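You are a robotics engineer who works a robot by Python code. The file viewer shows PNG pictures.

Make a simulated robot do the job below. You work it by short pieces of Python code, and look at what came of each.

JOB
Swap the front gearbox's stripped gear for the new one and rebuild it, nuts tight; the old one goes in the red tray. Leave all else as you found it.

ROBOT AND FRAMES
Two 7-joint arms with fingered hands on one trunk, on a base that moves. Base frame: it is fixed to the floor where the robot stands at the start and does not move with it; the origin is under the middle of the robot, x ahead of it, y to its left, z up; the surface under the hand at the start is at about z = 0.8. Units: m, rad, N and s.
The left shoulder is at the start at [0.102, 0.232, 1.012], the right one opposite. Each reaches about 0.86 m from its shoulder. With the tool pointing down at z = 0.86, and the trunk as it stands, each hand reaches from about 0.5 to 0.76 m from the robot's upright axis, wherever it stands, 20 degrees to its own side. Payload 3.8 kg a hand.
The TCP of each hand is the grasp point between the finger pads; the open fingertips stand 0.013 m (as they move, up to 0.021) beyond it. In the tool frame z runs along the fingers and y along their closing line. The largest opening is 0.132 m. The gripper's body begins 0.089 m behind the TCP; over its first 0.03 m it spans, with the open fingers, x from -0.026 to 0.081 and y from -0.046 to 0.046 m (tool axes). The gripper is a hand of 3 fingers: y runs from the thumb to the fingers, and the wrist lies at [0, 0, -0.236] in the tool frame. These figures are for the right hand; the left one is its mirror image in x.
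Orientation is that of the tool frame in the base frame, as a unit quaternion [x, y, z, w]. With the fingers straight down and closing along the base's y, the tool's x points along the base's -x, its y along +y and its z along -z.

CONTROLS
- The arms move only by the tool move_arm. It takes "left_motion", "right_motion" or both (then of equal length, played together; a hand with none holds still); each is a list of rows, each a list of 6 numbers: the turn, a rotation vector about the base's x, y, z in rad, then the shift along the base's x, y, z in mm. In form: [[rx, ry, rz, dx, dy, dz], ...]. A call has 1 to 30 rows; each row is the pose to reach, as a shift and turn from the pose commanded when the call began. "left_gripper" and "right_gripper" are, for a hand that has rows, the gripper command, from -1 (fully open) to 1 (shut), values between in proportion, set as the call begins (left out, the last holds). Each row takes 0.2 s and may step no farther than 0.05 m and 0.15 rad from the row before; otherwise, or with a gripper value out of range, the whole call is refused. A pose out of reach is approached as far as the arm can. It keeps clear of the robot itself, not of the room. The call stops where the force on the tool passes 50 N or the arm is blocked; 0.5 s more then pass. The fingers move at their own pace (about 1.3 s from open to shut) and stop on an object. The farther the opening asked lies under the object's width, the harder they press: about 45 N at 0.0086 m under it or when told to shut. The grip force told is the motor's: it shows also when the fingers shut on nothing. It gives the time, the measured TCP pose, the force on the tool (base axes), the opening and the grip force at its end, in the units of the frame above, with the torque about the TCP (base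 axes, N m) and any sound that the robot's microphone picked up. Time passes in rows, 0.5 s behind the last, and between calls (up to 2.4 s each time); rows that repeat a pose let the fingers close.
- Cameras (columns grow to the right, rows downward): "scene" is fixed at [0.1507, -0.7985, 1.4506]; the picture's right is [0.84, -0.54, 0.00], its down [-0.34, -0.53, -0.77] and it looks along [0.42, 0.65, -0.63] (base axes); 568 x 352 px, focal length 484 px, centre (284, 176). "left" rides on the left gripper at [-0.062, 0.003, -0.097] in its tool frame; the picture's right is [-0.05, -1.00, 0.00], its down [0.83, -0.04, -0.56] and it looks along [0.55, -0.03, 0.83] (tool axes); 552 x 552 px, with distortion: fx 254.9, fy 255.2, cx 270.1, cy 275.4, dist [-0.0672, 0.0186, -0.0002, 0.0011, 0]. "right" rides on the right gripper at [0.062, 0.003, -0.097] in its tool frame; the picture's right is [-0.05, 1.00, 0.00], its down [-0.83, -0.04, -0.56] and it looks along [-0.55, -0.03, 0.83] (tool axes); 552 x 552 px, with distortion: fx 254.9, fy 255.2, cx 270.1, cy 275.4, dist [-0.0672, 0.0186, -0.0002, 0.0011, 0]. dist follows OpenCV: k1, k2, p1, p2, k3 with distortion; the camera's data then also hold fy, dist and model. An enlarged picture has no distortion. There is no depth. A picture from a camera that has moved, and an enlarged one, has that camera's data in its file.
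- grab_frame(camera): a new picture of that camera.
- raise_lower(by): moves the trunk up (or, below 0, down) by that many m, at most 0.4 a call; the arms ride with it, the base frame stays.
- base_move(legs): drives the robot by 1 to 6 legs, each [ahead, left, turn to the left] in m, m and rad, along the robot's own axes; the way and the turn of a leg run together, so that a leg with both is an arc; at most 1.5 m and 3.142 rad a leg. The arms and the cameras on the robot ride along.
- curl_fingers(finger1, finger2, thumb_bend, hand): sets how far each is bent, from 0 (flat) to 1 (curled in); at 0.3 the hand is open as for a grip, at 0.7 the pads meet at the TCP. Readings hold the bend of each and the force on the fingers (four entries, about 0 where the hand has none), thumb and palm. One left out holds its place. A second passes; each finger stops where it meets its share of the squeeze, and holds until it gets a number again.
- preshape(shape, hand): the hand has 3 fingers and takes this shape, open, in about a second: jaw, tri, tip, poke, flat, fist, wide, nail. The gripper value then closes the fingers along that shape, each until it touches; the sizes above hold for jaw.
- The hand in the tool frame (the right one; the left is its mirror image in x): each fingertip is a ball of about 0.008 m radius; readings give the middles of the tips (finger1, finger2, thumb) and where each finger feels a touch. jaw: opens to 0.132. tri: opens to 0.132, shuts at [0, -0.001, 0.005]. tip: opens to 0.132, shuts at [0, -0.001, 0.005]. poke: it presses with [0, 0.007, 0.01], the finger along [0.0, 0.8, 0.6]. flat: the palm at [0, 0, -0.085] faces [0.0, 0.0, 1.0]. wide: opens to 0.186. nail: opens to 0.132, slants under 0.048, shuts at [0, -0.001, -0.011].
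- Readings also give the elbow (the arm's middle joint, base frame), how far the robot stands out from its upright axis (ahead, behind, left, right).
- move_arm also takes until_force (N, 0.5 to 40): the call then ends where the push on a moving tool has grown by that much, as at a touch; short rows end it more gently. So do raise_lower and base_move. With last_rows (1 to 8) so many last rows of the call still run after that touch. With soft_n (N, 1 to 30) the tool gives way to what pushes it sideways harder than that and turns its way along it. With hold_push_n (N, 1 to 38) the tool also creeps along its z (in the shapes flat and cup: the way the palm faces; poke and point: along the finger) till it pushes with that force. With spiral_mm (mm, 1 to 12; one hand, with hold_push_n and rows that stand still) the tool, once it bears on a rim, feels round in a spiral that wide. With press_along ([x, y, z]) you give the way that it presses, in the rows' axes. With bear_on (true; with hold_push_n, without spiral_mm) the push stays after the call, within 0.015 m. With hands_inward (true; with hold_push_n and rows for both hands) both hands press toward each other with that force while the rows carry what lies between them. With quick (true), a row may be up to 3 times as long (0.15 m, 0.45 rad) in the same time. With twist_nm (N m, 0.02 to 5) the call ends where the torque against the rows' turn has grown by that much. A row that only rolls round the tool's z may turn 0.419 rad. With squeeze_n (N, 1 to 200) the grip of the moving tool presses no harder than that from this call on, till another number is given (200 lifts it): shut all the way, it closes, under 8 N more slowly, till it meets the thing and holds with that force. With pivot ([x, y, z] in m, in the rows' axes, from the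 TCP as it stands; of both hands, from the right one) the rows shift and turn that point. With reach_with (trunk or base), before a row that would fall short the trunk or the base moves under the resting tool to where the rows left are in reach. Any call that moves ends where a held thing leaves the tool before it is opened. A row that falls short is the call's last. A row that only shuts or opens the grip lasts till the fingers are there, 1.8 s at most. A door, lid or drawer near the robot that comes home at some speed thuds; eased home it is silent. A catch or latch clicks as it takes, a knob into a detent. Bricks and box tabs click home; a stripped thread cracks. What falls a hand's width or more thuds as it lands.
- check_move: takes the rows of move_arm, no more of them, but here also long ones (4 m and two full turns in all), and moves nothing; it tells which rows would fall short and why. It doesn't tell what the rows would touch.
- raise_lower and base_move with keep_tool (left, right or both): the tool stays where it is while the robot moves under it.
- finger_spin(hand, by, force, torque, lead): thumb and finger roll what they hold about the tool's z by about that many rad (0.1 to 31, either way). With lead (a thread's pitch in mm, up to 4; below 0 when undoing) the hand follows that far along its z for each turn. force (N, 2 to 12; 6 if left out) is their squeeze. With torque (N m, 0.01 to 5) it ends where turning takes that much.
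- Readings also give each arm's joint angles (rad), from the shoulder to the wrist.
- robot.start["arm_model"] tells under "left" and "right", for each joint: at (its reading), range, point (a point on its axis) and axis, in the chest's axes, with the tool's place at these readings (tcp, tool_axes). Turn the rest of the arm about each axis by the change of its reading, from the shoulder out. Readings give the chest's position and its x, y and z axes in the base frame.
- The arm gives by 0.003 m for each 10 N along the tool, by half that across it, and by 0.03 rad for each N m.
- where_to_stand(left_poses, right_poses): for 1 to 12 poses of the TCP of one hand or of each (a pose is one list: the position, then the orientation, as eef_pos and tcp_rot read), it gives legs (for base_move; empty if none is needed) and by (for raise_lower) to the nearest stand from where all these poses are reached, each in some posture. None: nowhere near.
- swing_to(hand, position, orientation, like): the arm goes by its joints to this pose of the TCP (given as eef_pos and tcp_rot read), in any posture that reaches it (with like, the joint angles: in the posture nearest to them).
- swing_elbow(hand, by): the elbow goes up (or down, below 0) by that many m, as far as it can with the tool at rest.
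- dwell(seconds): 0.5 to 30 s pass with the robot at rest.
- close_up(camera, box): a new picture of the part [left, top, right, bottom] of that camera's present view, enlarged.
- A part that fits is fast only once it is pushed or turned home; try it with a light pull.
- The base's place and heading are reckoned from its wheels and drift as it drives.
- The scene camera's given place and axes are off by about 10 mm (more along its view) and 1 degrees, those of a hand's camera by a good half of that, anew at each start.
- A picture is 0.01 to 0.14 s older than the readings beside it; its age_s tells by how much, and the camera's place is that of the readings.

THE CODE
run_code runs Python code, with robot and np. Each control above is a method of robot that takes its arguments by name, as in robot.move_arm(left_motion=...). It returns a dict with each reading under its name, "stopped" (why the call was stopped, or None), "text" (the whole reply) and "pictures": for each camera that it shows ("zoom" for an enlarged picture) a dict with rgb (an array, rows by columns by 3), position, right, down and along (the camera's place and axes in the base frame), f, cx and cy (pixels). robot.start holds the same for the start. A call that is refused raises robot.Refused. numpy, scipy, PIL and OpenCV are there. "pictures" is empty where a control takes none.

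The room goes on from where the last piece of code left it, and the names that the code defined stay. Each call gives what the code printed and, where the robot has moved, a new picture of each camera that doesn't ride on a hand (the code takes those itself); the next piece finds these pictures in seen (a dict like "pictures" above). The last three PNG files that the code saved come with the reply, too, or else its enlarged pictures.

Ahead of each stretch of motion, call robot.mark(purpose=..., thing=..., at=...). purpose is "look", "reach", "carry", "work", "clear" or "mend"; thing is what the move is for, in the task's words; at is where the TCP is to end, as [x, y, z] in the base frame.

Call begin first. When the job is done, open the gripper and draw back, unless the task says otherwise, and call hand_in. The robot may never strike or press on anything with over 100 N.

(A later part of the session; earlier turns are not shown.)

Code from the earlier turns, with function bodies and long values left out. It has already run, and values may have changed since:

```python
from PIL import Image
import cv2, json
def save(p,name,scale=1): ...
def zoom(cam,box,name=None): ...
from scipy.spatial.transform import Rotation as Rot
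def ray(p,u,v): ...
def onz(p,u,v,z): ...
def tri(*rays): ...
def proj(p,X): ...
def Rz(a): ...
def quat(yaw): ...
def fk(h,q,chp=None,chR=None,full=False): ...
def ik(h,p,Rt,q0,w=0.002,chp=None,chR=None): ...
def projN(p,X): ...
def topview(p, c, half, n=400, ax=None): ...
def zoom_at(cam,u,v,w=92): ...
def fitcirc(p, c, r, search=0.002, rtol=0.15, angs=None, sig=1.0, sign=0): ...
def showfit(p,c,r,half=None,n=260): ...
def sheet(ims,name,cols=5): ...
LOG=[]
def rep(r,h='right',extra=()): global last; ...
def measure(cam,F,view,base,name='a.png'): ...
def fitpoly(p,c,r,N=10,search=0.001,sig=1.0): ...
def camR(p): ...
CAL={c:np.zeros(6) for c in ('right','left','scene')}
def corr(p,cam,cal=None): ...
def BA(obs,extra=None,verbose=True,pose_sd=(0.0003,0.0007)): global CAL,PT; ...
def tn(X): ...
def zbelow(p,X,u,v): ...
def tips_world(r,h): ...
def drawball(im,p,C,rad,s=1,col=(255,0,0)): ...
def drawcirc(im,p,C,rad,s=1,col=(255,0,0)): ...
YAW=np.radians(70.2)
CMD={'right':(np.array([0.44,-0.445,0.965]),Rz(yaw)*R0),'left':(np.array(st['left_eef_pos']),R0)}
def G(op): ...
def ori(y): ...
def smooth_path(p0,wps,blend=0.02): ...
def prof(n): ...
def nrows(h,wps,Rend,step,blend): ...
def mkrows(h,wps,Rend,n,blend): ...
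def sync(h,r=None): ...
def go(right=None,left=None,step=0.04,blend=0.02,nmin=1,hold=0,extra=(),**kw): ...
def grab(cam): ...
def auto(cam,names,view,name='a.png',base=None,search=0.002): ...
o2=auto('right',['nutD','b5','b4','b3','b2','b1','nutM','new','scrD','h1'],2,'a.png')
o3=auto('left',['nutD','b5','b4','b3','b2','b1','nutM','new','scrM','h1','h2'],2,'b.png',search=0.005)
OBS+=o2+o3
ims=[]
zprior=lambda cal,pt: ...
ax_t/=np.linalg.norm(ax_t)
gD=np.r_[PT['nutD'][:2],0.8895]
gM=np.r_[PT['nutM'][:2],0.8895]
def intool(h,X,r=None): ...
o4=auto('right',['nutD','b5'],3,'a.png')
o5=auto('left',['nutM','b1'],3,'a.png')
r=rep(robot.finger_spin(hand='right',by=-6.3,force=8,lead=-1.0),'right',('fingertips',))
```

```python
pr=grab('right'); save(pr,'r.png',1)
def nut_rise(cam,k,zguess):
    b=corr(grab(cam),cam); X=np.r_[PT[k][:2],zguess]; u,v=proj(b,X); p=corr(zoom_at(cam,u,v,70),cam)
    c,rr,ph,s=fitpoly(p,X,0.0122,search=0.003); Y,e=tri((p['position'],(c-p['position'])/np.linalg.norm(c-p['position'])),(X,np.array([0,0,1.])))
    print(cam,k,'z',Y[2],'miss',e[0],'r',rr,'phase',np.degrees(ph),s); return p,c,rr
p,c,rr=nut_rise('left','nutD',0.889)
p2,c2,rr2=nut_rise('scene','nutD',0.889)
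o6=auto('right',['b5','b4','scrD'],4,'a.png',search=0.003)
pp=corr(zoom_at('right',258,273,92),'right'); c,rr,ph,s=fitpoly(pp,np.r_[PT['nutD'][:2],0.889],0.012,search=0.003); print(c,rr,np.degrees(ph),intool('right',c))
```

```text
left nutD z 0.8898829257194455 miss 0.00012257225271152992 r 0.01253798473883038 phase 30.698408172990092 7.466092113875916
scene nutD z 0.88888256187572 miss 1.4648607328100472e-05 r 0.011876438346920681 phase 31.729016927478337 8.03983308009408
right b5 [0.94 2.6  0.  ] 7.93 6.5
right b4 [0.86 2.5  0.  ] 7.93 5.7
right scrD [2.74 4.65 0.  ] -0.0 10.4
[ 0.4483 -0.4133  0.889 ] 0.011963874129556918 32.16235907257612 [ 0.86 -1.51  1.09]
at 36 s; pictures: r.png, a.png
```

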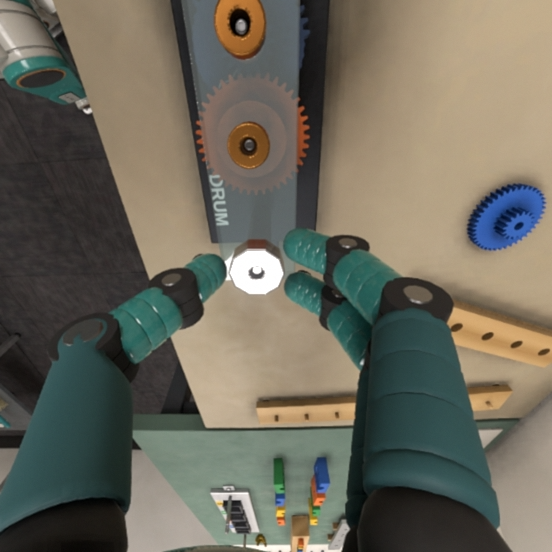

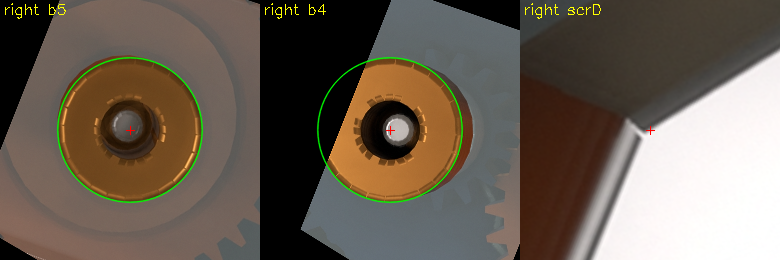

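```python
o7=auto('right',['b5','new','h2','h3'],4,'a.png',search=0.004)
for o in o4+o5+o7:
    if o['k'][0]=='b': o['sd']=0.0003
OBS+=o4+o5+o7
BA(OBS,extra=zprior,pose_sd=(0.0004,0.0015))
ol=auto('left',['b5','b4','b1','nutM'],5,'b.png')
p,c,rr=nut_rise('left','nutD',0.889)
os_=auto('scene',['scrD','new'],5,'b.png')
p2,c2,rr2=nut_rise('scene','nutD',0.889)
pp=corr(zoom_at('right',258,273,92),'right'); c,rr,ph,s=fitpoly(pp,np.r_[PT['nutD'][:2],0.8895],0.012,search=0.003); print(c,rr,np.degrees(ph),intool('right',c))
```

```text
right b5 [1.28 2.84 0.  ] 7.85 6.4
right new [-0.07  3.45  0.  ] 3.22 10.2
right h2 [0.32 3.94 0.  ] 5.72 8.7
right h3 [0.1  4.23 0.  ] 5.75 9.7
right [ 6.2 -2.3  0.7] [-0.17  0.12 -0.32] sd [0.4 0.5 0.7] [0.06 0.08 0.1 ]
left [-0.2  2.9  7.6] [-0.21 -0.12  0.12] sd [0.5 0.7 0.8] [0.11 0.11 0.1 ]
scene [ -1.4 -13.2   5.3] [ 0.46 -0.53  0.44] sd [2.  1.9 1.8] [0.13 0.15 0.09]
b1 [ 0.5125 -0.2346  0.882 ] sd [0.4 0.5 0.7]
b2 [ 0.5007 -0.2676  0.8819] sd [0.4 0.5 0.7]
b3 [ 0.4889 -0.3008  0.8819] sd [0.3 0.4 0.7]
b4 [ 0.4773 -0.3337  0.8819] sd [0.3 0.4 0.7]
b5 [ 0.4656 -0.3666  0.8819] sd [0.3 0.3 0.7]
h1 [ 0.5486 -0.5576  0.8191] sd [0.5 0.5 0.7]
h2 [ 0.5791 -0.5835  0.8191] sd [0.5 0.6 0.8]
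h3 [ 0.6096 -0.6094  0.8191] sd [0.6 0.6 0.8]
new [ 0.621  -0.4891  0.8192] sd [0.5 0.5 0.7]
nutD [ 0.4482 -0.4156  0.8879] sd [0.3 0.3 0.7]
nutM [ 0.53   -0.1855  0.8879] sd [0.4 0.5 0.7]
scrD [ 0.4367 -0.4487  0.8078] sd [0.3 0.3 0.8]
scrM [ 0.5417 -0.1526  0.8078] sd [0.5 0.5 0.8]
rms mm 0.061917942314223824 []
{('left', 0): (array([0.04, 0.06, 0.14]), array([-0.1,  0.5,  0. ])), ('left', 2): (array([ 0.08,  0.13, -0.07]), array([-0.2, -0.3, -0. ])), ('left', 3): (array([-0.12, -0.17, -0.03]), array([ 0.2, -0.2,  0. ])), ('right', 0): (array([ 0.57, -0.23, -0.19]), array([ 0.7, -0.1, -0.4])), ('right', 1): (array([-0.29, -0.72,  0.03]), array([ 0.7, -0.3, -1. ])), ('right', 2): (array([-0.45,  0.29,  0.27]), array([-1.1, -0.2,  0.6])), ('right', 3): (array([ 0.17,  0.05, -0.04]), array([-0.2,  0.3, -0. ])), ('right', 4): (array([ 0.07,  0.49, -0.06]), array([-0.3,  0.4,  0.6]))}
left b5 [-0.53 -1.87  0.  ] 7.95 6.1
left b4 [-0.07 -0.54  0.  ] 7.99 5.0
left b1 [ 0.1  -0.31  0.  ] 8.0 5.9
left nutM [ 0.05 -0.31  0.  ] 11.75 9.6
left nutD z 0.8896731349948208 miss 6.377333450097867e-05 r 0.012490713786276086 phase 31.38500305802863 7.567057964335387
scene scrD [0.06 0.04 0.  ] 4.61 10.2
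scene new [-0.04 -0.04  0.  ] 3.24 9.7
scene nutD z 0.8889008379445829 miss 1.614880255117086e-05 r 0.011852035102257394 phase 31.768391052160933 8.04880203445683
[ 0.4483 -0.4147  0.8895] 0.01153356689479289 31.756230094684312 [-0.52 -1.09  0.6 ]
at 36 s; pictures: a.png, b.png
```

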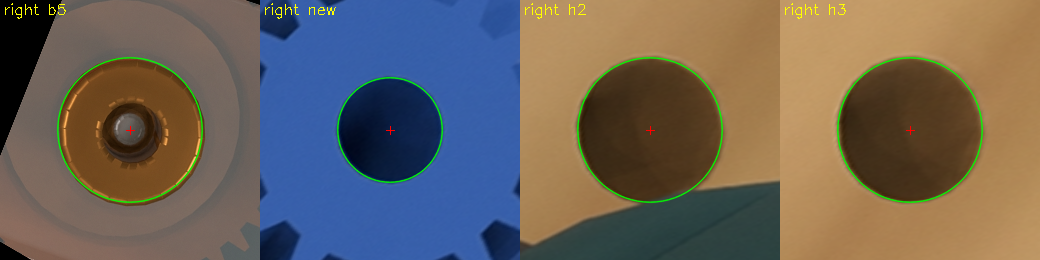

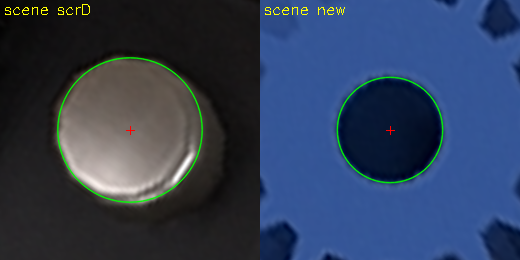

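```python
import time; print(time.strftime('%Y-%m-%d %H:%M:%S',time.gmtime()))
r=rep(robot.finger_spin(hand='right',by=-31,force=8,lead=-1.0),'right',('fingertips','joint angles'))
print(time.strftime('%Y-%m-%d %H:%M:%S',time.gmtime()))
sheet([zoom_at('right',258,280,200)['rgb'],zoom_at('left',262,440,80)['rgb']],'b.png',2)
```

```text
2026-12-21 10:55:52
t 118.2 stopped: None
right pos [0.4483, -0.4155, 0.8928] ypr [159.13  -0.14   0.49] F [-0.3, -0.1, -0.1] M [0.03, -0.04, 0.0] open 0.0207 grip 0.0 ff [0.0, 0.3, 0.0, 0.0, 0.2, 0.2]
   fingertips [[0.0117, 0.0166, 0.0043], [-0.0108, 0.0166, 0.0057], [0.0, -0.0217, 0.0046]]
   joint angles [1.122, 1.745, -0.222, 1.855, -1.342, 1.826, -0.646]
  > fingers rolled: -14.137
  > strokes: 8
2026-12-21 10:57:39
at 118 s; pictures: scene, b.png
```

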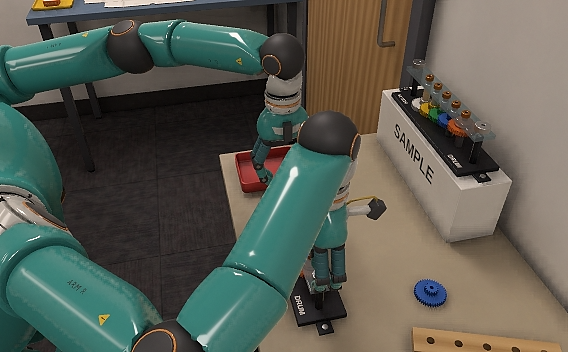

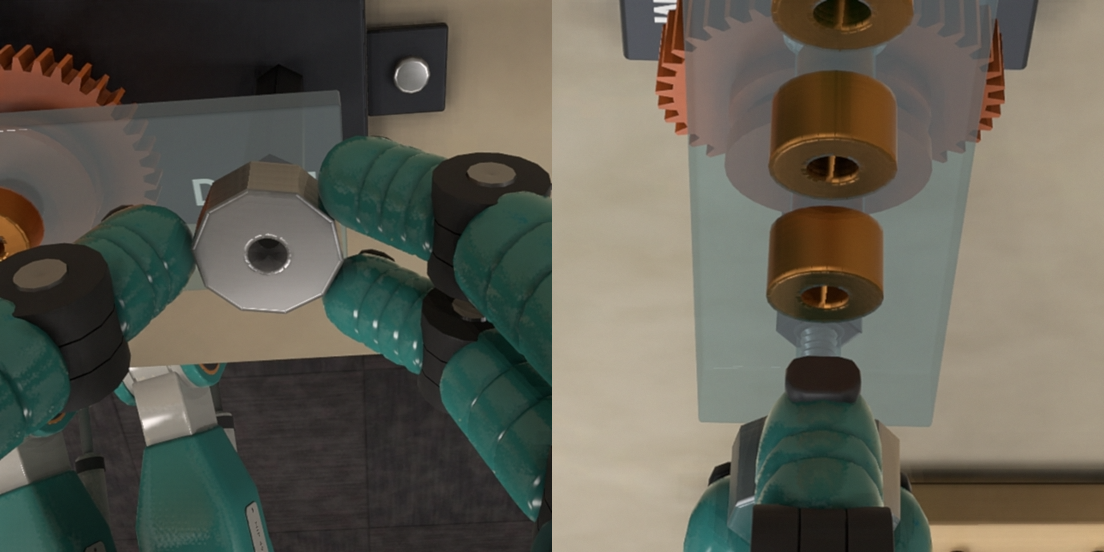

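```python
print(LOG[-1]['text'][-600:])
r=rep(robot.finger_spin(hand='right',by=-31,force=8,lead=-1.0),'right',('fingertips','joint angles'))
sheet([zoom_at('right',258,280,200)['rgb'],zoom_at('left',262,440,80)['rgb']],'b.png',2)
```

```text
force: 0.0
right_shape: tip
right_bend: [0.65, 0.65, 0.62]
right_finger forces: [0.0, 0.3, 0.0, 0.0, 0.2, 0.2]
right_fingertips: [[0.0117, 0.0166, 0.0043], [-0.0108, 0.0166, 0.0057], [0.0, -0.0217, 0.0046]]
right_joint angles: [1.122, 1.745, -0.222, 1.855, -1.342, 1.826, -0.646]
right_elbow: [0.192, -0.5413, 1.052]
trunk travel left (down, up): [-0.304, 0.177]
robot x, y, heading: [-0.0015, -0.0, -0.001]
stands out: [0.596, 0.289, 0.314, 0.61]
chest position: [0.0541, 0.0018, 1.0045]
chest axes: [[0.8455, 0.0, -0.5339], [0.0, 1.0, 0.0], [0.5339, 0.0, 0.8455]]
fingers rolled: -14.137
strokes: 8
t 151.2 stopped: it has come off its thread and is still held
right pos [0.448, -0.4142, 0.8962] ypr [-90.16  -0.33  -0.65] F [0.0, -0.2, 0.1] M [-0.01, 0.0, 0.01] open 0.0147 grip 7.7 ff [4.6, 4.0, 0.1, 0.0, 7.9, 0.1]
   fingertips [[0.0123, 0.017, 0.0055], [-0.0125, 0.0149, 0.0057], [0.0, -0.0183, 0.0041]]
   joint angles [1.168, 1.756, -0.257, 1.848, -1.326, 1.836, -2.576]
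  > fingers rolled: -8.203
  > strokes: 4
  > stopped: it has come off its thread and is still held
at 151 s; pictures: scene, b.png
```

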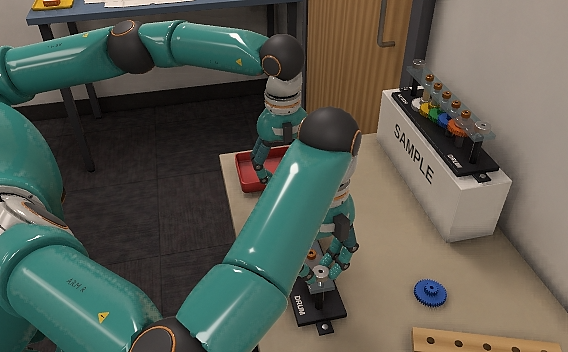

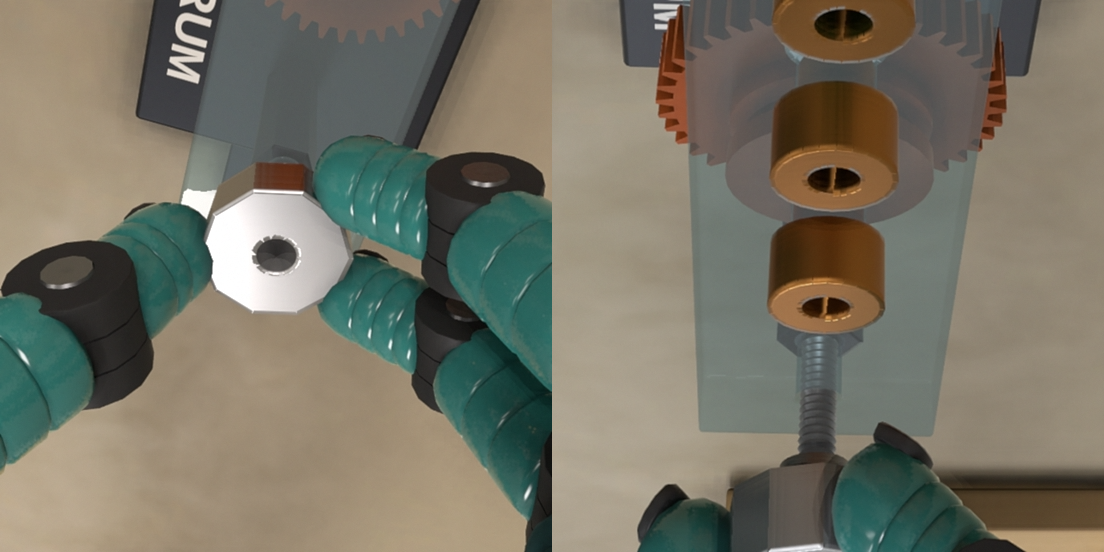

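```python
ax_t=PT['nutM']-PT['nutD']; ax_t[2]=0; ax_t/=np.linalg.norm(ax_t); ax_n=np.array([ax_t[1],-ax_t[0],0]); print(np.degrees(np.arctan2(ax_t[1],ax_t[0])))
O=np.r_[PT['nutD'][:2],0]
def W(t,n,z): return O+ax_t*t+ax_n*n+[0,0,z]
def tn(X): d=np.array(X)-O; return np.round([d@ax_t*1000,d@ax_n*1000,X[2]*1000],2)
def held_poly(h,dz=0.0015,r_=0.012):
    X=np.array(last[h+'_eef_pos'])-[0,0,dz]; b=corr(grab(h),h); u,v=proj(b,X); p=corr(zoom_at(h,u,v,92),h)
    c,rr,ph,s=fitpoly(p,X,r_,search=0.003); print('nut in tool',intool(h,c),'r',round(rr*1000,2),'phase',round(np.degrees(ph),1),round(s,1),'tn',tn(c)); return p,c,rr
held_poly('right')
p0=np.array(last['right_eef_pos']); CMD['right']=(p0,ori(np.radians(-90.16)))
nutpark=W(-0.19,0,0.8155)
robot.mark(purpose='carry',thing='nut at the DRUM end',at=list(nutpark))
r=go(right=dict(p=[p0+[0,0,0.016]]),step=0.008,until_force=6)
held_poly('right')
sheet([zoom_at('right',258,280,200)['rgb'],zoom_at('left',262,440,80)['rgb']],'b.png',2)
```

```text
70.42492390290896
nut in tool [-1.46 -1.43  1.52] r 12.18 phase 13.0 7.1 tn [ -0.65  -1.52 894.7 ]
t 152.3 stopped: None
right pos [0.4471, -0.4167, 0.9127] ypr [-90.16  -0.33  -0.65] F [0.4, -0.3, -0.4] M [-0.02, -0.05, 0.03] open 0.0168 grip 45.3 ff [24.7, 23.7, 0.0, 0.0, 43.4, 0.0]
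  > right joints allow a turn about the tool's z of: [5.585, -0.349]
nut in tool [-0.09 -0.02  1.5 ] r 12.17 phase 15.0 5.5 tn [ -1.55  -0.64 911.2 ]
at 152 s; pictures: scene, b.png
```

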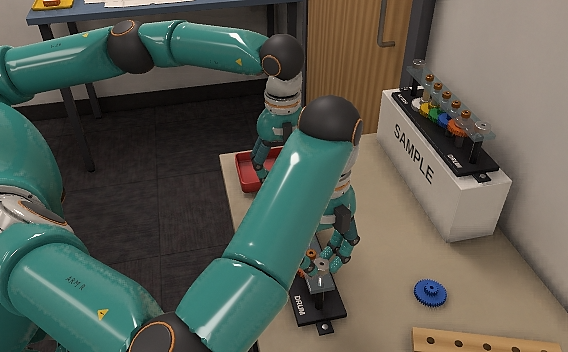

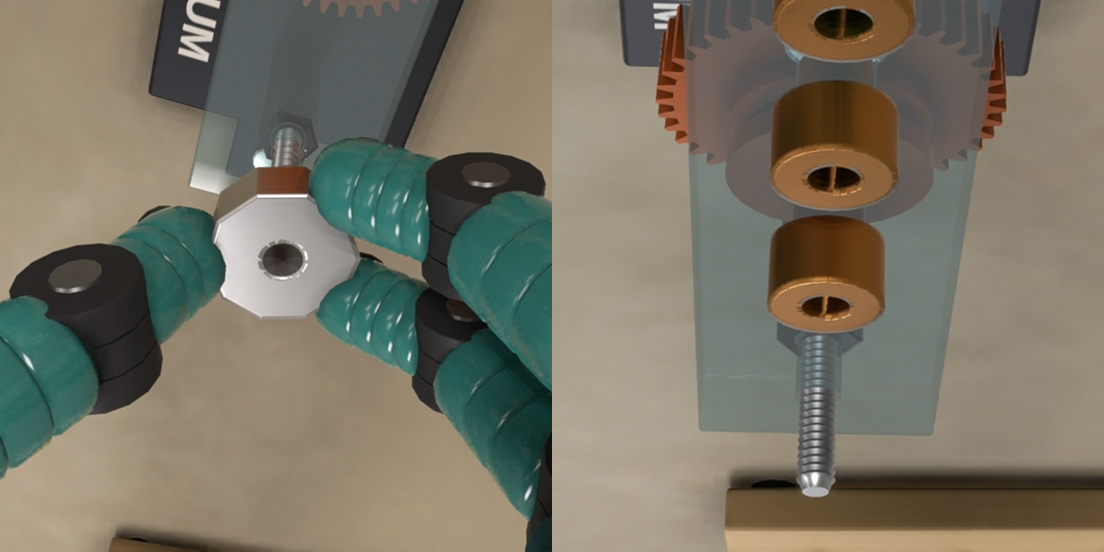

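```python
CMD['right']=(np.array(last['right_eef_pos']),Rot.from_quat(last['right_tcp_rot']))
gM=np.r_[PT['nutM'][:2],0.8895]
R160=ori(YAW+np.pi/2)
robot.mark(purpose='carry',thing='nut at the DRUM end',at=list(nutpark))
r=go(right=dict(p=[W(-0.05,0,0.915),W(-0.19,0,0.89),W(-0.19,0,0.824)],R=R160),blend=0.05,squeeze_n=12)
held_poly('right')
r=go(right=dict(p=[W(-0.19,0,0.810)]),step=0.003,until_force=2.5)
p,c,rr=held_poly('right')
sheet([zoom_at('right',258,280,200)['rgb'],grab('right')['rgb']],'b.png',2)
```

```text
t 156.3 stopped: None
right pos [0.3837, -0.5928, 0.825] ypr [160.19  -0.13  -0.09] F [-0.5, -0.8, -0.8] M [0.0, 0.0, -0.02] open 0.0156 grip 12.0 ff [7.4, 7.2, 0.0, 0.0, 12.1, 0.1]
  > right joints allow a turn about the tool's z of: [4.887, -1.571]
nut in tool [-2.54  0.77  1.5 ] r 11.95 phase 11.4 5.0 tn [-189.37   -3.93  823.5 ]
t 158.2 stopped: stopped in row 7 (right hand): the force on the tool changed by as much as was asked; the commanded pose now lies on the row's line, as far along as the tool got
right pos [0.3854, -0.5921, 0.815] ypr [160.19  -0.13  -0.09] F [-0.3, 0.7, 1.4] M [0.04, 0.02, 0.01] open 0.0157 grip 12.1 ff [7.4, 7.6, 0.0, 0.1, 12.4, 0.1]
  > right joints allow a turn about the tool's z of: [4.887, -1.571]
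  > stopped in row 7 (right hand): the force on the tool changed by as much as was asked; the commanded pose now lies on the row's line, as far along as the tool got
nut in tool [-2.5   0.58  1.5 ] r 11.96 phase 11.6 4.9 tn [-187.94   -2.52  813.5 ]
at 158 s; pictures: scene, b.png
```

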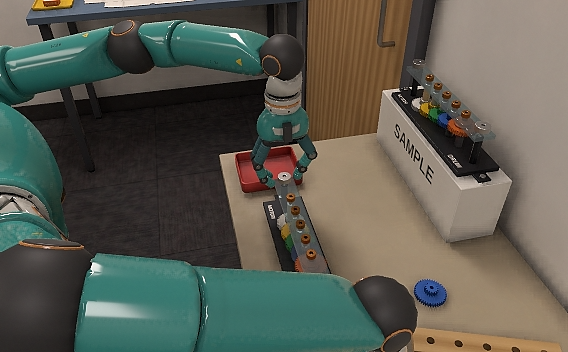

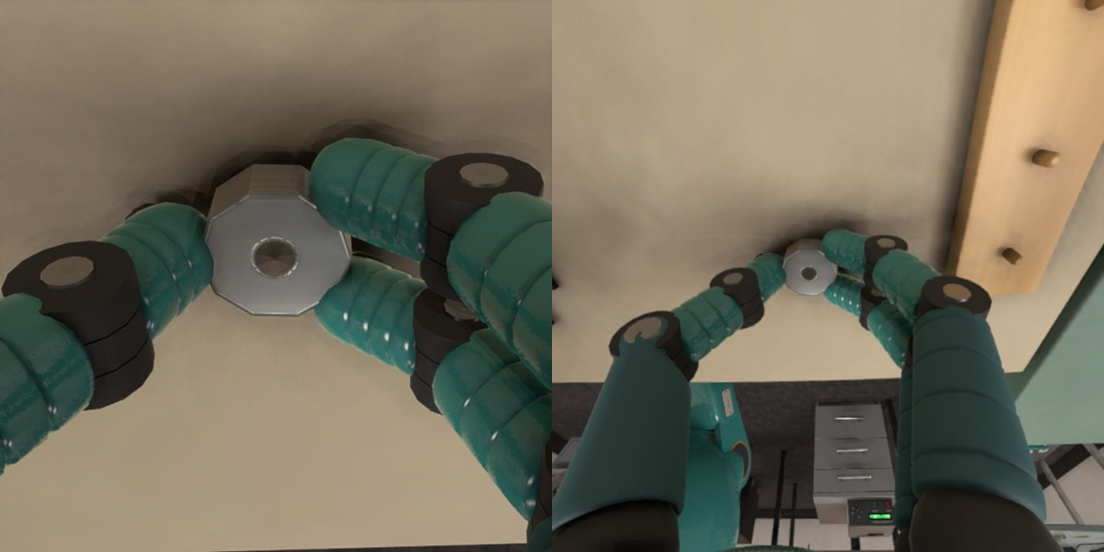

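```python
YAW=np.radians(70.4); RW=ori(YAW)
pn=np.array(last['right_eef_pos']); NUTPARK=pn.copy()
robot.mark(purpose='clear',thing='nut at the DRUM end',at=list(pn+[0,0,0.03]))
r=go(right=dict(p=[pn],op=0.038),nmin=1)
b=corr(grab('right'),'right'); X=np.r_[pn[:2],0.8135]; u,v=proj(b,X); p=corr(zoom_at('right',u,v,92),'right'); c,rr,s=fitcirc(p,X,0.0033,search=0.003); print('parked nut',tn(c),rr,intool('right',c)); NUTC=c
im0=showfit(p,c,rr,0.018)
wait=W(-0.01,0,0.935)
robot.mark(purpose='reach',thing='top plate',at=list(wait))
dl=gM-np.array(last['left_eef_pos']); dl[2]=0; print(dl)
r=go(right=dict(p=[pn+[0,0,0.05],W(-0.13,0,0.93),wait],R=RW,op=0.06),left=dict(p=[CMD['left'][0]+dl]),blend=0.04)
o=auto('left',['nutM'],9,'a.png'); print(intool('left',o[0]['c']))
sheet([grab('right')['rgb'],zoom_at('left',272,270,200)['rgb'],im0],'b.png',3)
```

```text
t 159.5 stopped: None
right pos [0.3855, -0.5922, 0.8147] ypr [160.19  -0.13  -0.09] F [-0.1, 1.0, -0.2] M [0.02, -0.01, 0.0] open 0.0371 grip 0.0 ff [0.0, 0.0, 0.0, 0.0, 0.1, 0.0]
  > right joints allow a turn about the tool's z of: [4.887, -1.571]
parked nut [-187.77   -2.23  813.5 ] 0.0038184209080585527 [-2.34  0.34  1.2 ]
[ 0.0023 -0.0001  0.    ]
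t 162.9 stopped: None
right pos [0.4437, -0.4259, 0.9343] ypr [70.21 -0.25 -0.04] F [-0.2, -0.7, -0.4] M [-0.01, 0.01, -0.02] open 0.059 grip 0.1 ff [0.0, 0.1, 0.0, 0.0, 0.1, 0.1]
left pos [0.5317, -0.1858, 0.8889] ypr [70.37 -0.09 -0.07] F [0.2, 0.4, 0.2] M [-0.02, 0.02, 0.0] open 0.035 grip 0.1 ff [0.0, 0.0, 0.0, 0.0, 0.0, 0.1]
  > left joints allow a turn about the tool's z of: [3.665, -2.269]
  > right joints allow a turn about the tool's z of: [2.443, -3.665]
left nutM [0.16 0.3  0.  ] 11.73 8.7
[-0.03  1.66  1.02]
at 163 s; pictures: scene, a.png, b.png
```

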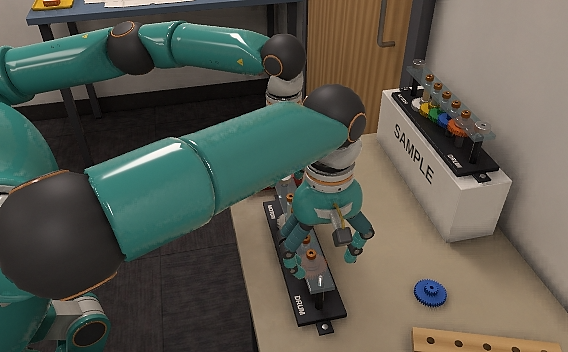

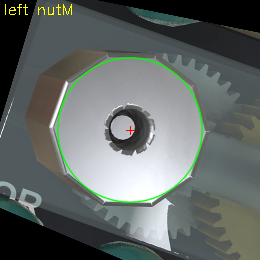

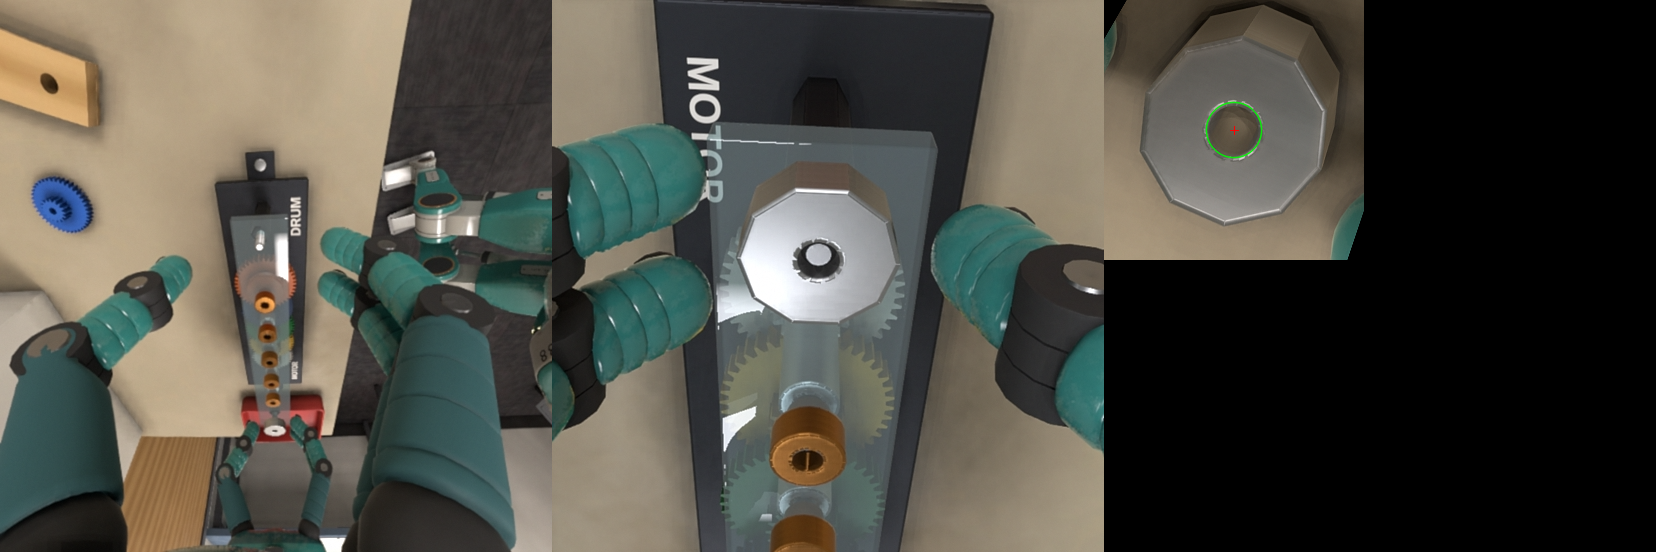

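```python
robot.mark(purpose='work',thing='nut at the MOTOR end',at=list(gM+[0,0,0.006]))
for i in range(3):
    r=rep(robot.finger_spin(hand='left',by=-31,force=8,lead=-1.0),'left',('fingertips','joint angles'))
    if r['stopped']: break
sheet([zoom_at('left',272,270,200)['rgb'],zoom_at('right',275,420,80)['rgb']],'b.png',2)
```

```text
t 237.2 stopped: None
left pos [0.5301, -0.1845, 0.8919] ypr [179.43  -0.46   0.  ] F [0.0, 0.7, -1.1] M [0.05, -0.04, -0.01] open 0.0238 grip 0.0 ff [0.0, 0.0, 0.1, 0.0, 0.1, 0.0]
   fingertips [[-0.0121, 0.0202, 0.0064], [0.0126, 0.0199, 0.0053], [0.0001, -0.0224, 0.004]]
   joint angles [2.484, 0.066, -1.426, 0.597, -1.271, 1.676, 2.632]
  > fingers rolled: -17.628
  > strokes: 7
t 279.7 stopped: it has come off its thread and is still held
left pos [0.5313, -0.1847, 0.8985] ypr [179.54  -0.11   0.12] F [0.1, -0.1, -0.7] M [0.0, 0.02, 0.0] open 0.0167 grip 8.0 ff [3.1, 4.4, 0.0, 0.0, 6.7, 0.0]
   fingertips [[-0.012, 0.0141, 0.0052], [0.0113, 0.0144, 0.0066], [0.0003, -0.0187, 0.0042]]
   joint angles [2.489, 0.063, -1.412, 0.586, -1.285, 1.684, 2.63]
  > fingers rolled: -9.425
  > strokes: 4
  > stopped: it has come off its thread and is still held
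at 280 s; pictures: scene, b.png
```

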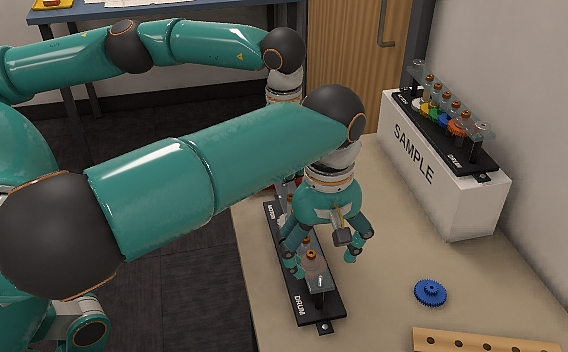

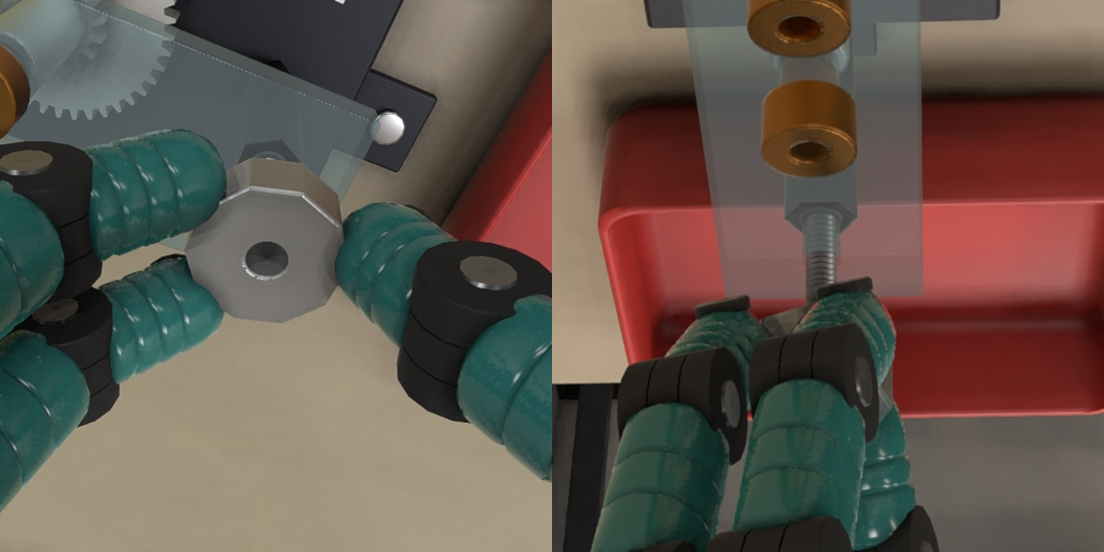

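```python
p0=np.array(last['left_eef_pos']); CMD['left']=(p0,Rot.from_quat(last['left_tcp_rot'])); LOFF=p0.copy()
lwait=np.array([0.47,0.14,0.95])
robot.mark(purpose='carry',thing='nut at the MOTOR end',at=list(lwait))
r=go(left=dict(p=[p0+[0,0,0.014]]),step=0.008,until_force=6,squeeze_n=14)
TC=0.122
robot.mark(purpose='reach',thing='top plate',at=list(W(TC,0,0.877)))
r=go(left=dict(p=[p0+[0,0.02,0.05],lwait],R=RW),right=dict(p=[W(0.0,0,0.935),W(TC,0,0.925),W(TC,0,0.903)],op=0.056),blend=0.04)
pr=grab('right'); save(pr,'r.png',2)
o=auto('right',['b4','b3','b2','b1'],10,'a.png')
sheet([zoom_at('left',272,270,200)['rgb'],grab('left')['rgb']],'b.png',2)
```

```text
t 280.7 stopped: None
left pos [0.529, -0.1845, 0.9109] ypr [179.54  -0.11   0.12] F [0.2, -0.4, -0.3] M [0.03, 0.0, 0.0] open 0.0168 grip 13.4 ff [6.1, 7.5, 0.0, 0.1, 12.5, 0.1]
  > left joints allow a turn about the tool's z of: [5.585, -0.349]
t 284.8 stopped: None
right pos [0.4885, -0.3023, 0.9031] ypr [70.37 -0.12 -0.23] F [0.0, 0.5, -0.1] M [-0.02, 0.01, 0.02] open 0.0562 grip 0.2 ff [0.0, 0.0, 0.1, 0.0, 0.0, 0.0]
left pos [0.4704, 0.1406, 0.9497] ypr [70.37  0.09  0.07] F [0.6, -0.5, -0.4] M [0.03, 0.02, 0.04] open 0.0168 grip 13.9 ff [6.1, 7.5, 0.0, 0.0, 12.3, 0.0]
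  > left joints allow a turn about the tool's z of: [4.014, -2.094]
  > right joints allow a turn about the tool's z of: [2.094, -4.014]
right b4 [-0.19 -1.25  0.  ] 7.69 7.3
right b3 [-0.37 -0.94  0.  ] 7.26 9.8
right b2 [-0.53 -1.29  0.  ] 7.29 9.7
right b1 [-0.79 -1.59  0.  ] 7.3 8.4
at 285 s; pictures: scene, r.png, a.png, b.png
```

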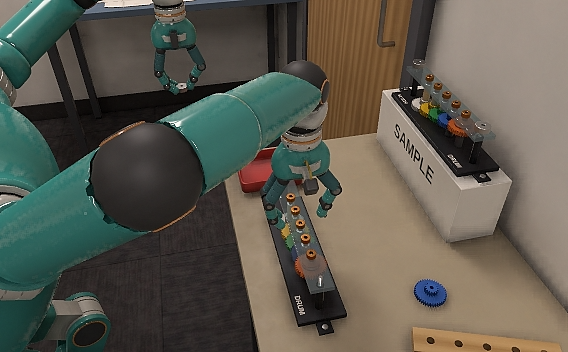

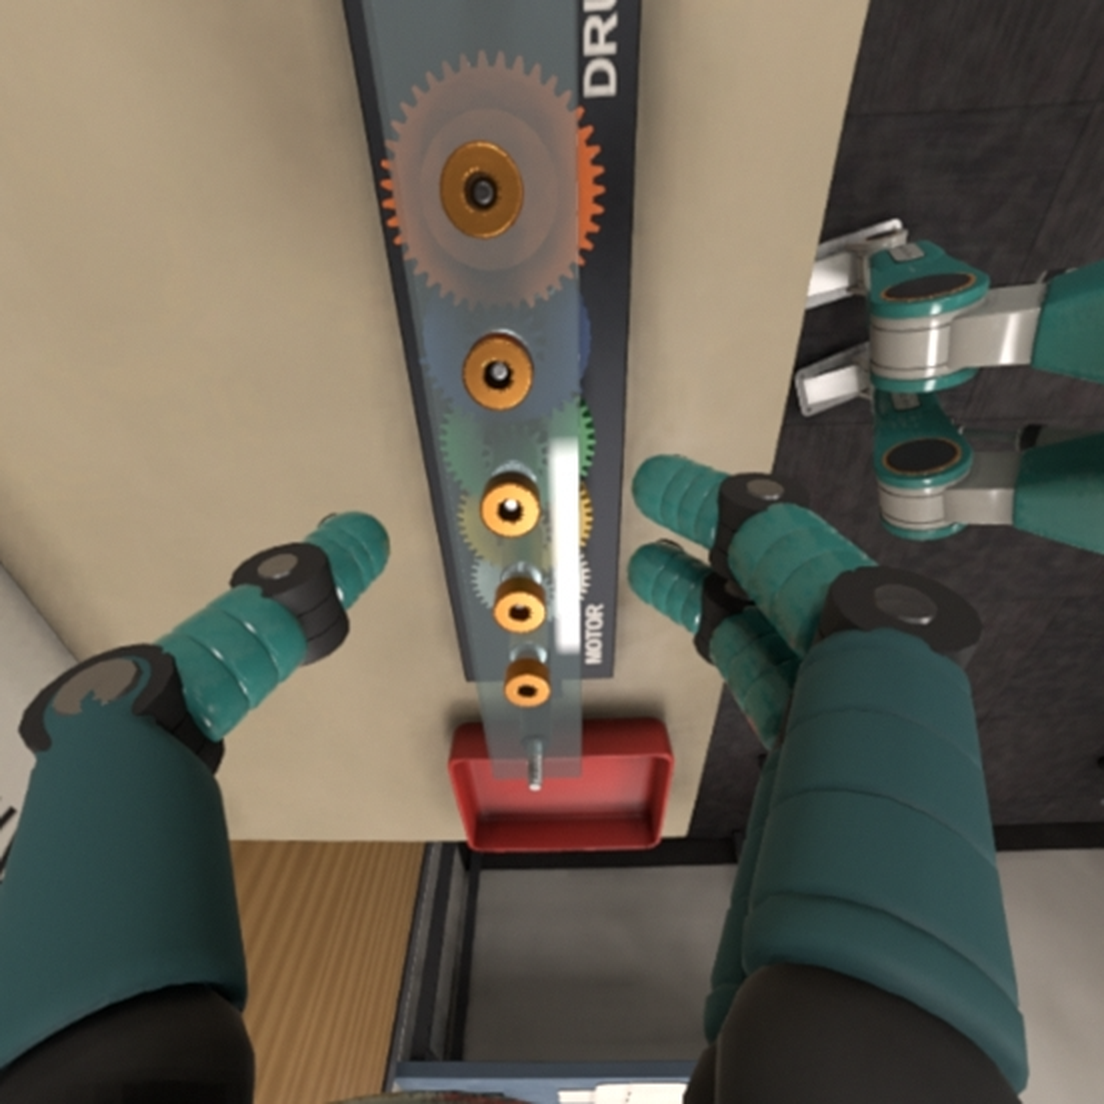

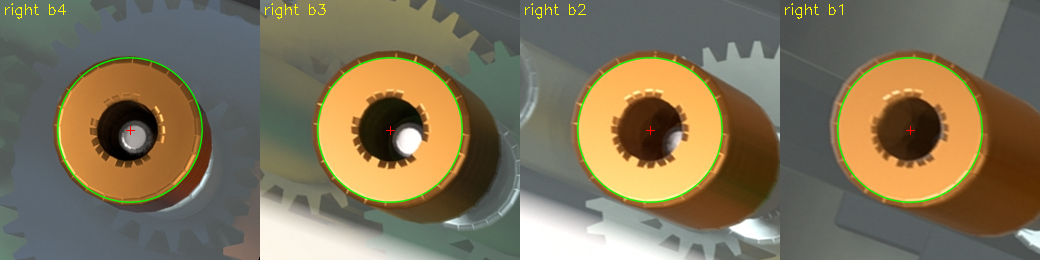

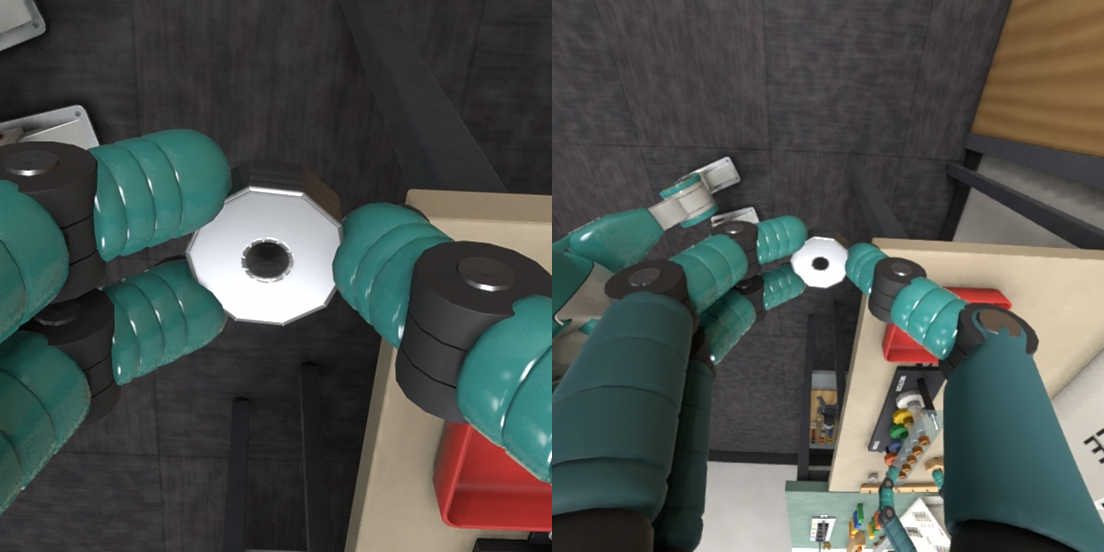

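```python
bl=corr(grab('left'),'left'); u,v=proj(bl,W(0.10,0,0.86)); print(u,v)
zl=zoom_at('left',u,v,60); im=cv2.rotate(zl['rgb'],cv2.ROTATE_180); Image.fromarray(cv2.resize(im,None,fx=2,fy=2,interpolation=cv2.INTER_CUBIC)).save('z1.png')
LNUT0=zoom_at('left',272,270,92)
z2=zoom('scene',[275,225,345,300]); save(z2,'z2.png',2)
z3=zoom_at('right',243,140,150); save(z3,'z3.png',2)
```

```text
354.4328563006859 453.2694170898456
at 285 s; pictures: z1.png, z2.png, z3.png
```

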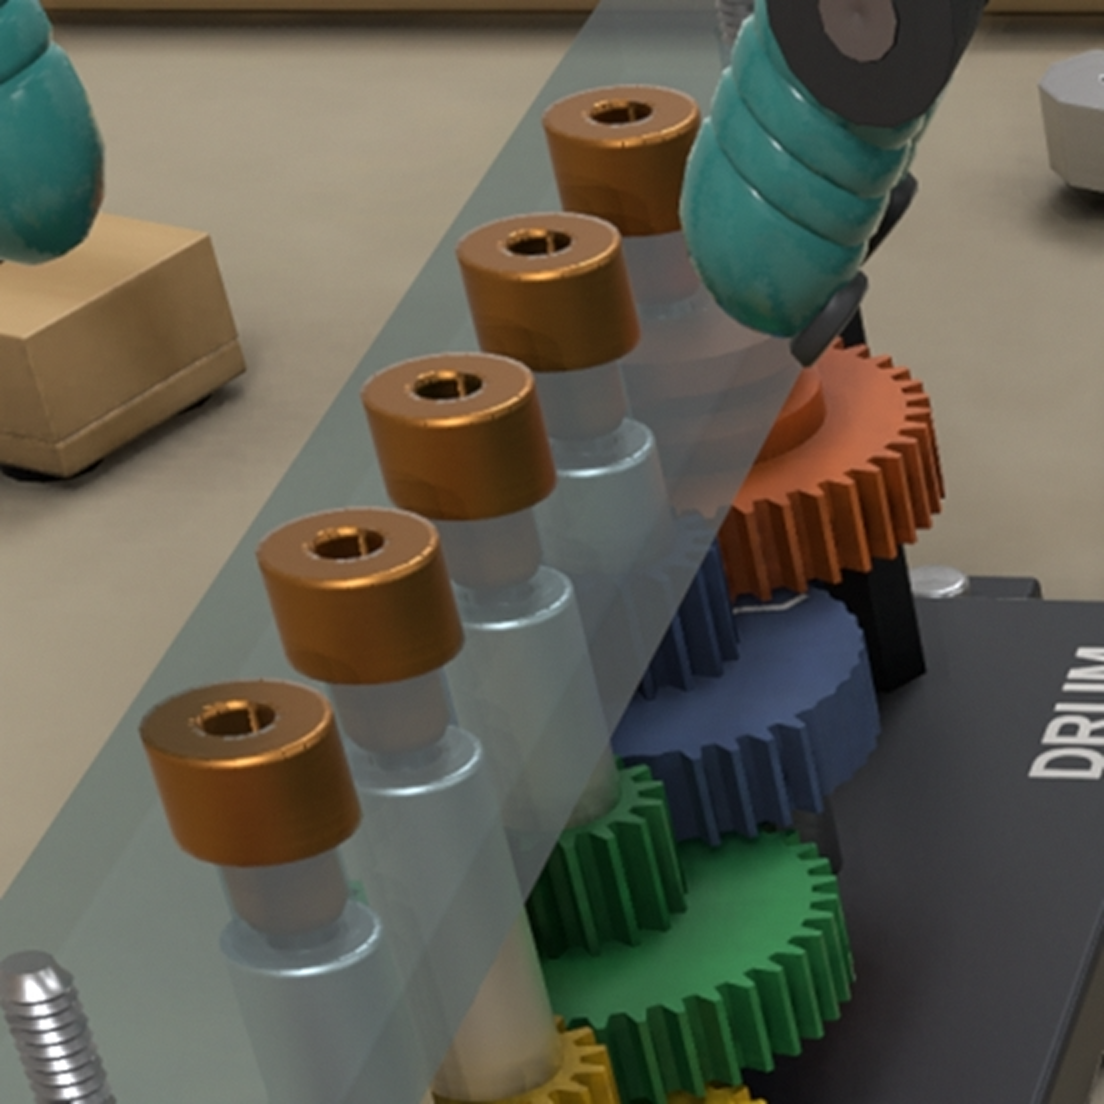

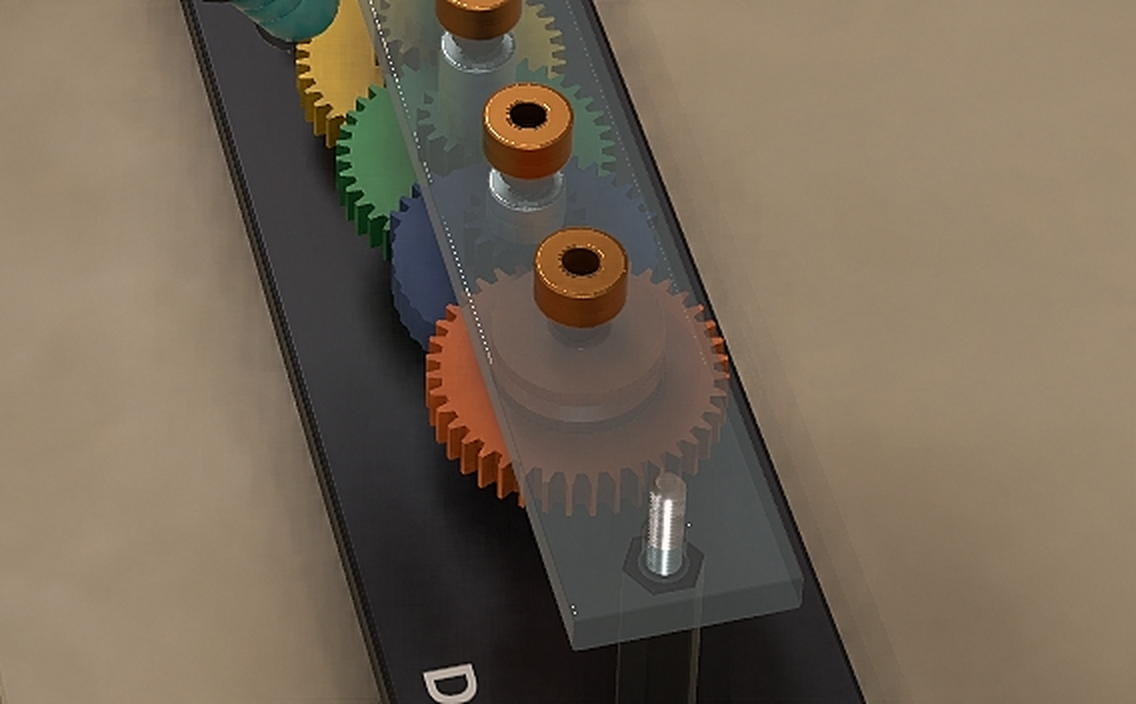

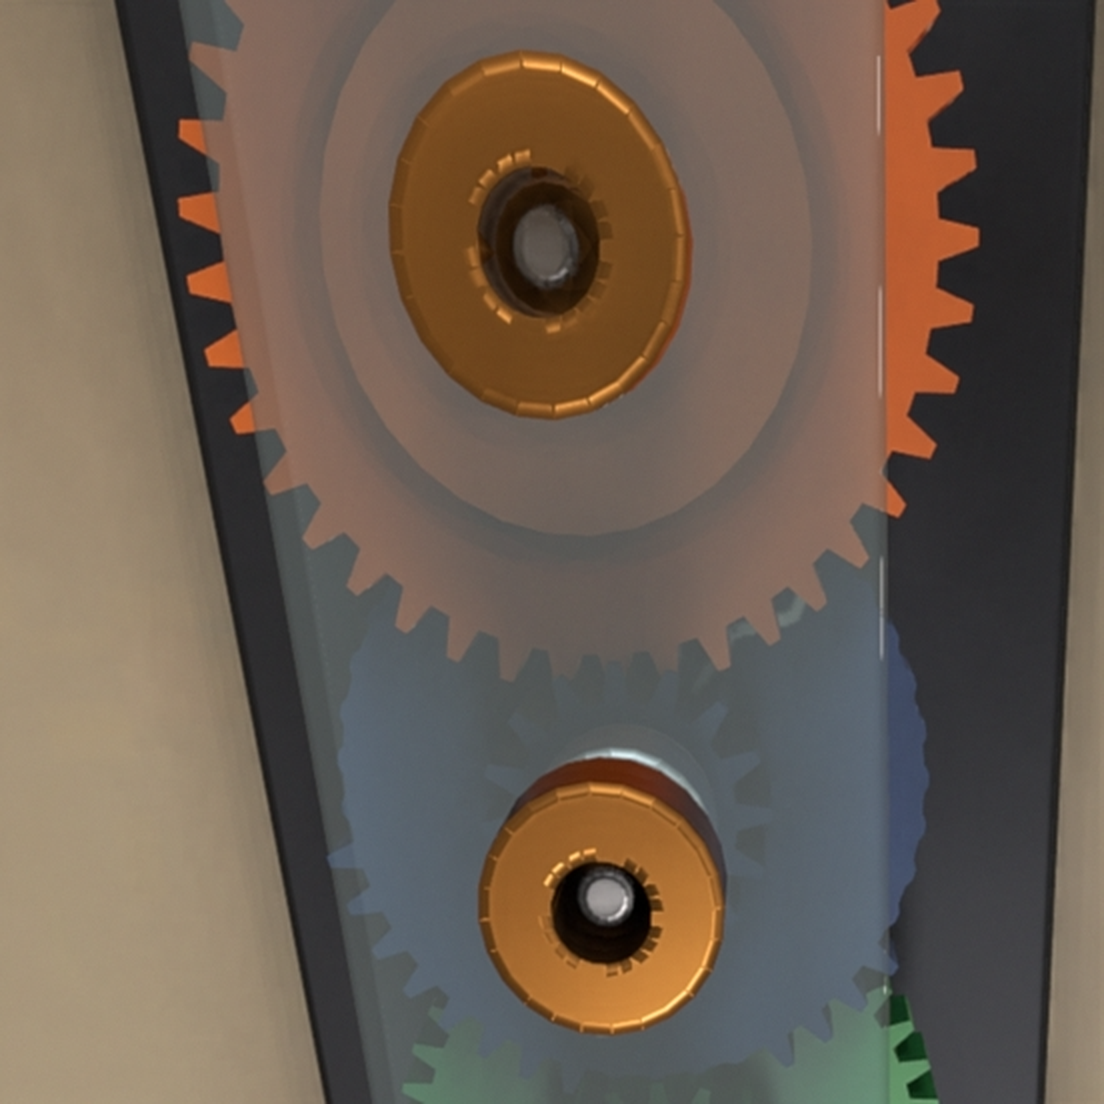

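```python
gP=W(TC,0,0.876)
robot.mark(purpose='reach',thing='top plate',at=list(gP))
r=go(right=dict(p=[gP],op=0.048),step=0.012)
r=go(right=dict(p=[gP],op=0.0),squeeze_n=24,extra=('fingertips',))
o=auto('right',['b4','b3','b2','b1'],11,'a.png'); PLATE_GRIP=dict(r=LOG[-1],obs=o,full=grab('right'))
print([intool('right',x['c']) for x in o])
def sideview(X,w=60,name=None):
    bl=corr(grab('left'),'left'); u,v=proj(bl,X); zl=zoom_at('left',u,v,w); im=cv2.rotate(zl['rgb'],cv2.ROTATE_180)
    if name: Image.fromarray(cv2.resize(im,None,fx=2,fy=2,interpolation=cv2.INTER_CUBIC)).save(name)
    return im
sheet([sideview(W(0.13,0,0.865),70),zoom_at('right',258,280,200)['rgb']],'b.png',2)
```

```text
t 285.9 stopped: None
right pos [0.4885, -0.3032, 0.8748] ypr [70.37 -0.12 -0.23] F [0.1, -0.1, 0.0] M [0.04, -0.01, -0.02] open 0.0477 grip 0.0 ff [0.0, 0.0, 0.0, 0.1, 0.1, 0.0]
  > right joints allow a turn about the tool's z of: [2.094, -4.014]
t 287.2 stopped: None
right pos [0.4887, -0.3034, 0.8747] ypr [70.37 -0.12 -0.23] F [0.6, 1.2, -0.5] M [0.0, 0.02, 0.01] open 0.0345 grip 23.5 ff [10.6, 10.0, 0.1, 0.1, 20.8, 0.0]
   fingertips [[0.0114, 0.0241, 0.005], [-0.012, 0.0241, 0.0059], [0.0003, -0.0244, 0.0028]]
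  > right joints allow a turn about the tool's z of: [2.094, -4.014]
right b4 [-0.8   0.47  0.  ] 7.92 6.6
right b3 [-0.91  0.5   0.  ] 7.28 9.5
right b2 [-1.02  0.18  0.  ] 7.3 8.4
right b1 [-0.91  0.26  0.  ] 7.79 6.9
[array([32.15,  1.47, -7.32]), array([-2.75,  1.66, -7.24]), array([-37.56,   1.73,  -7.16]), array([-72.77,   1.62,  -7.12])]
at 287 s; pictures: scene, a.png, b.png
```

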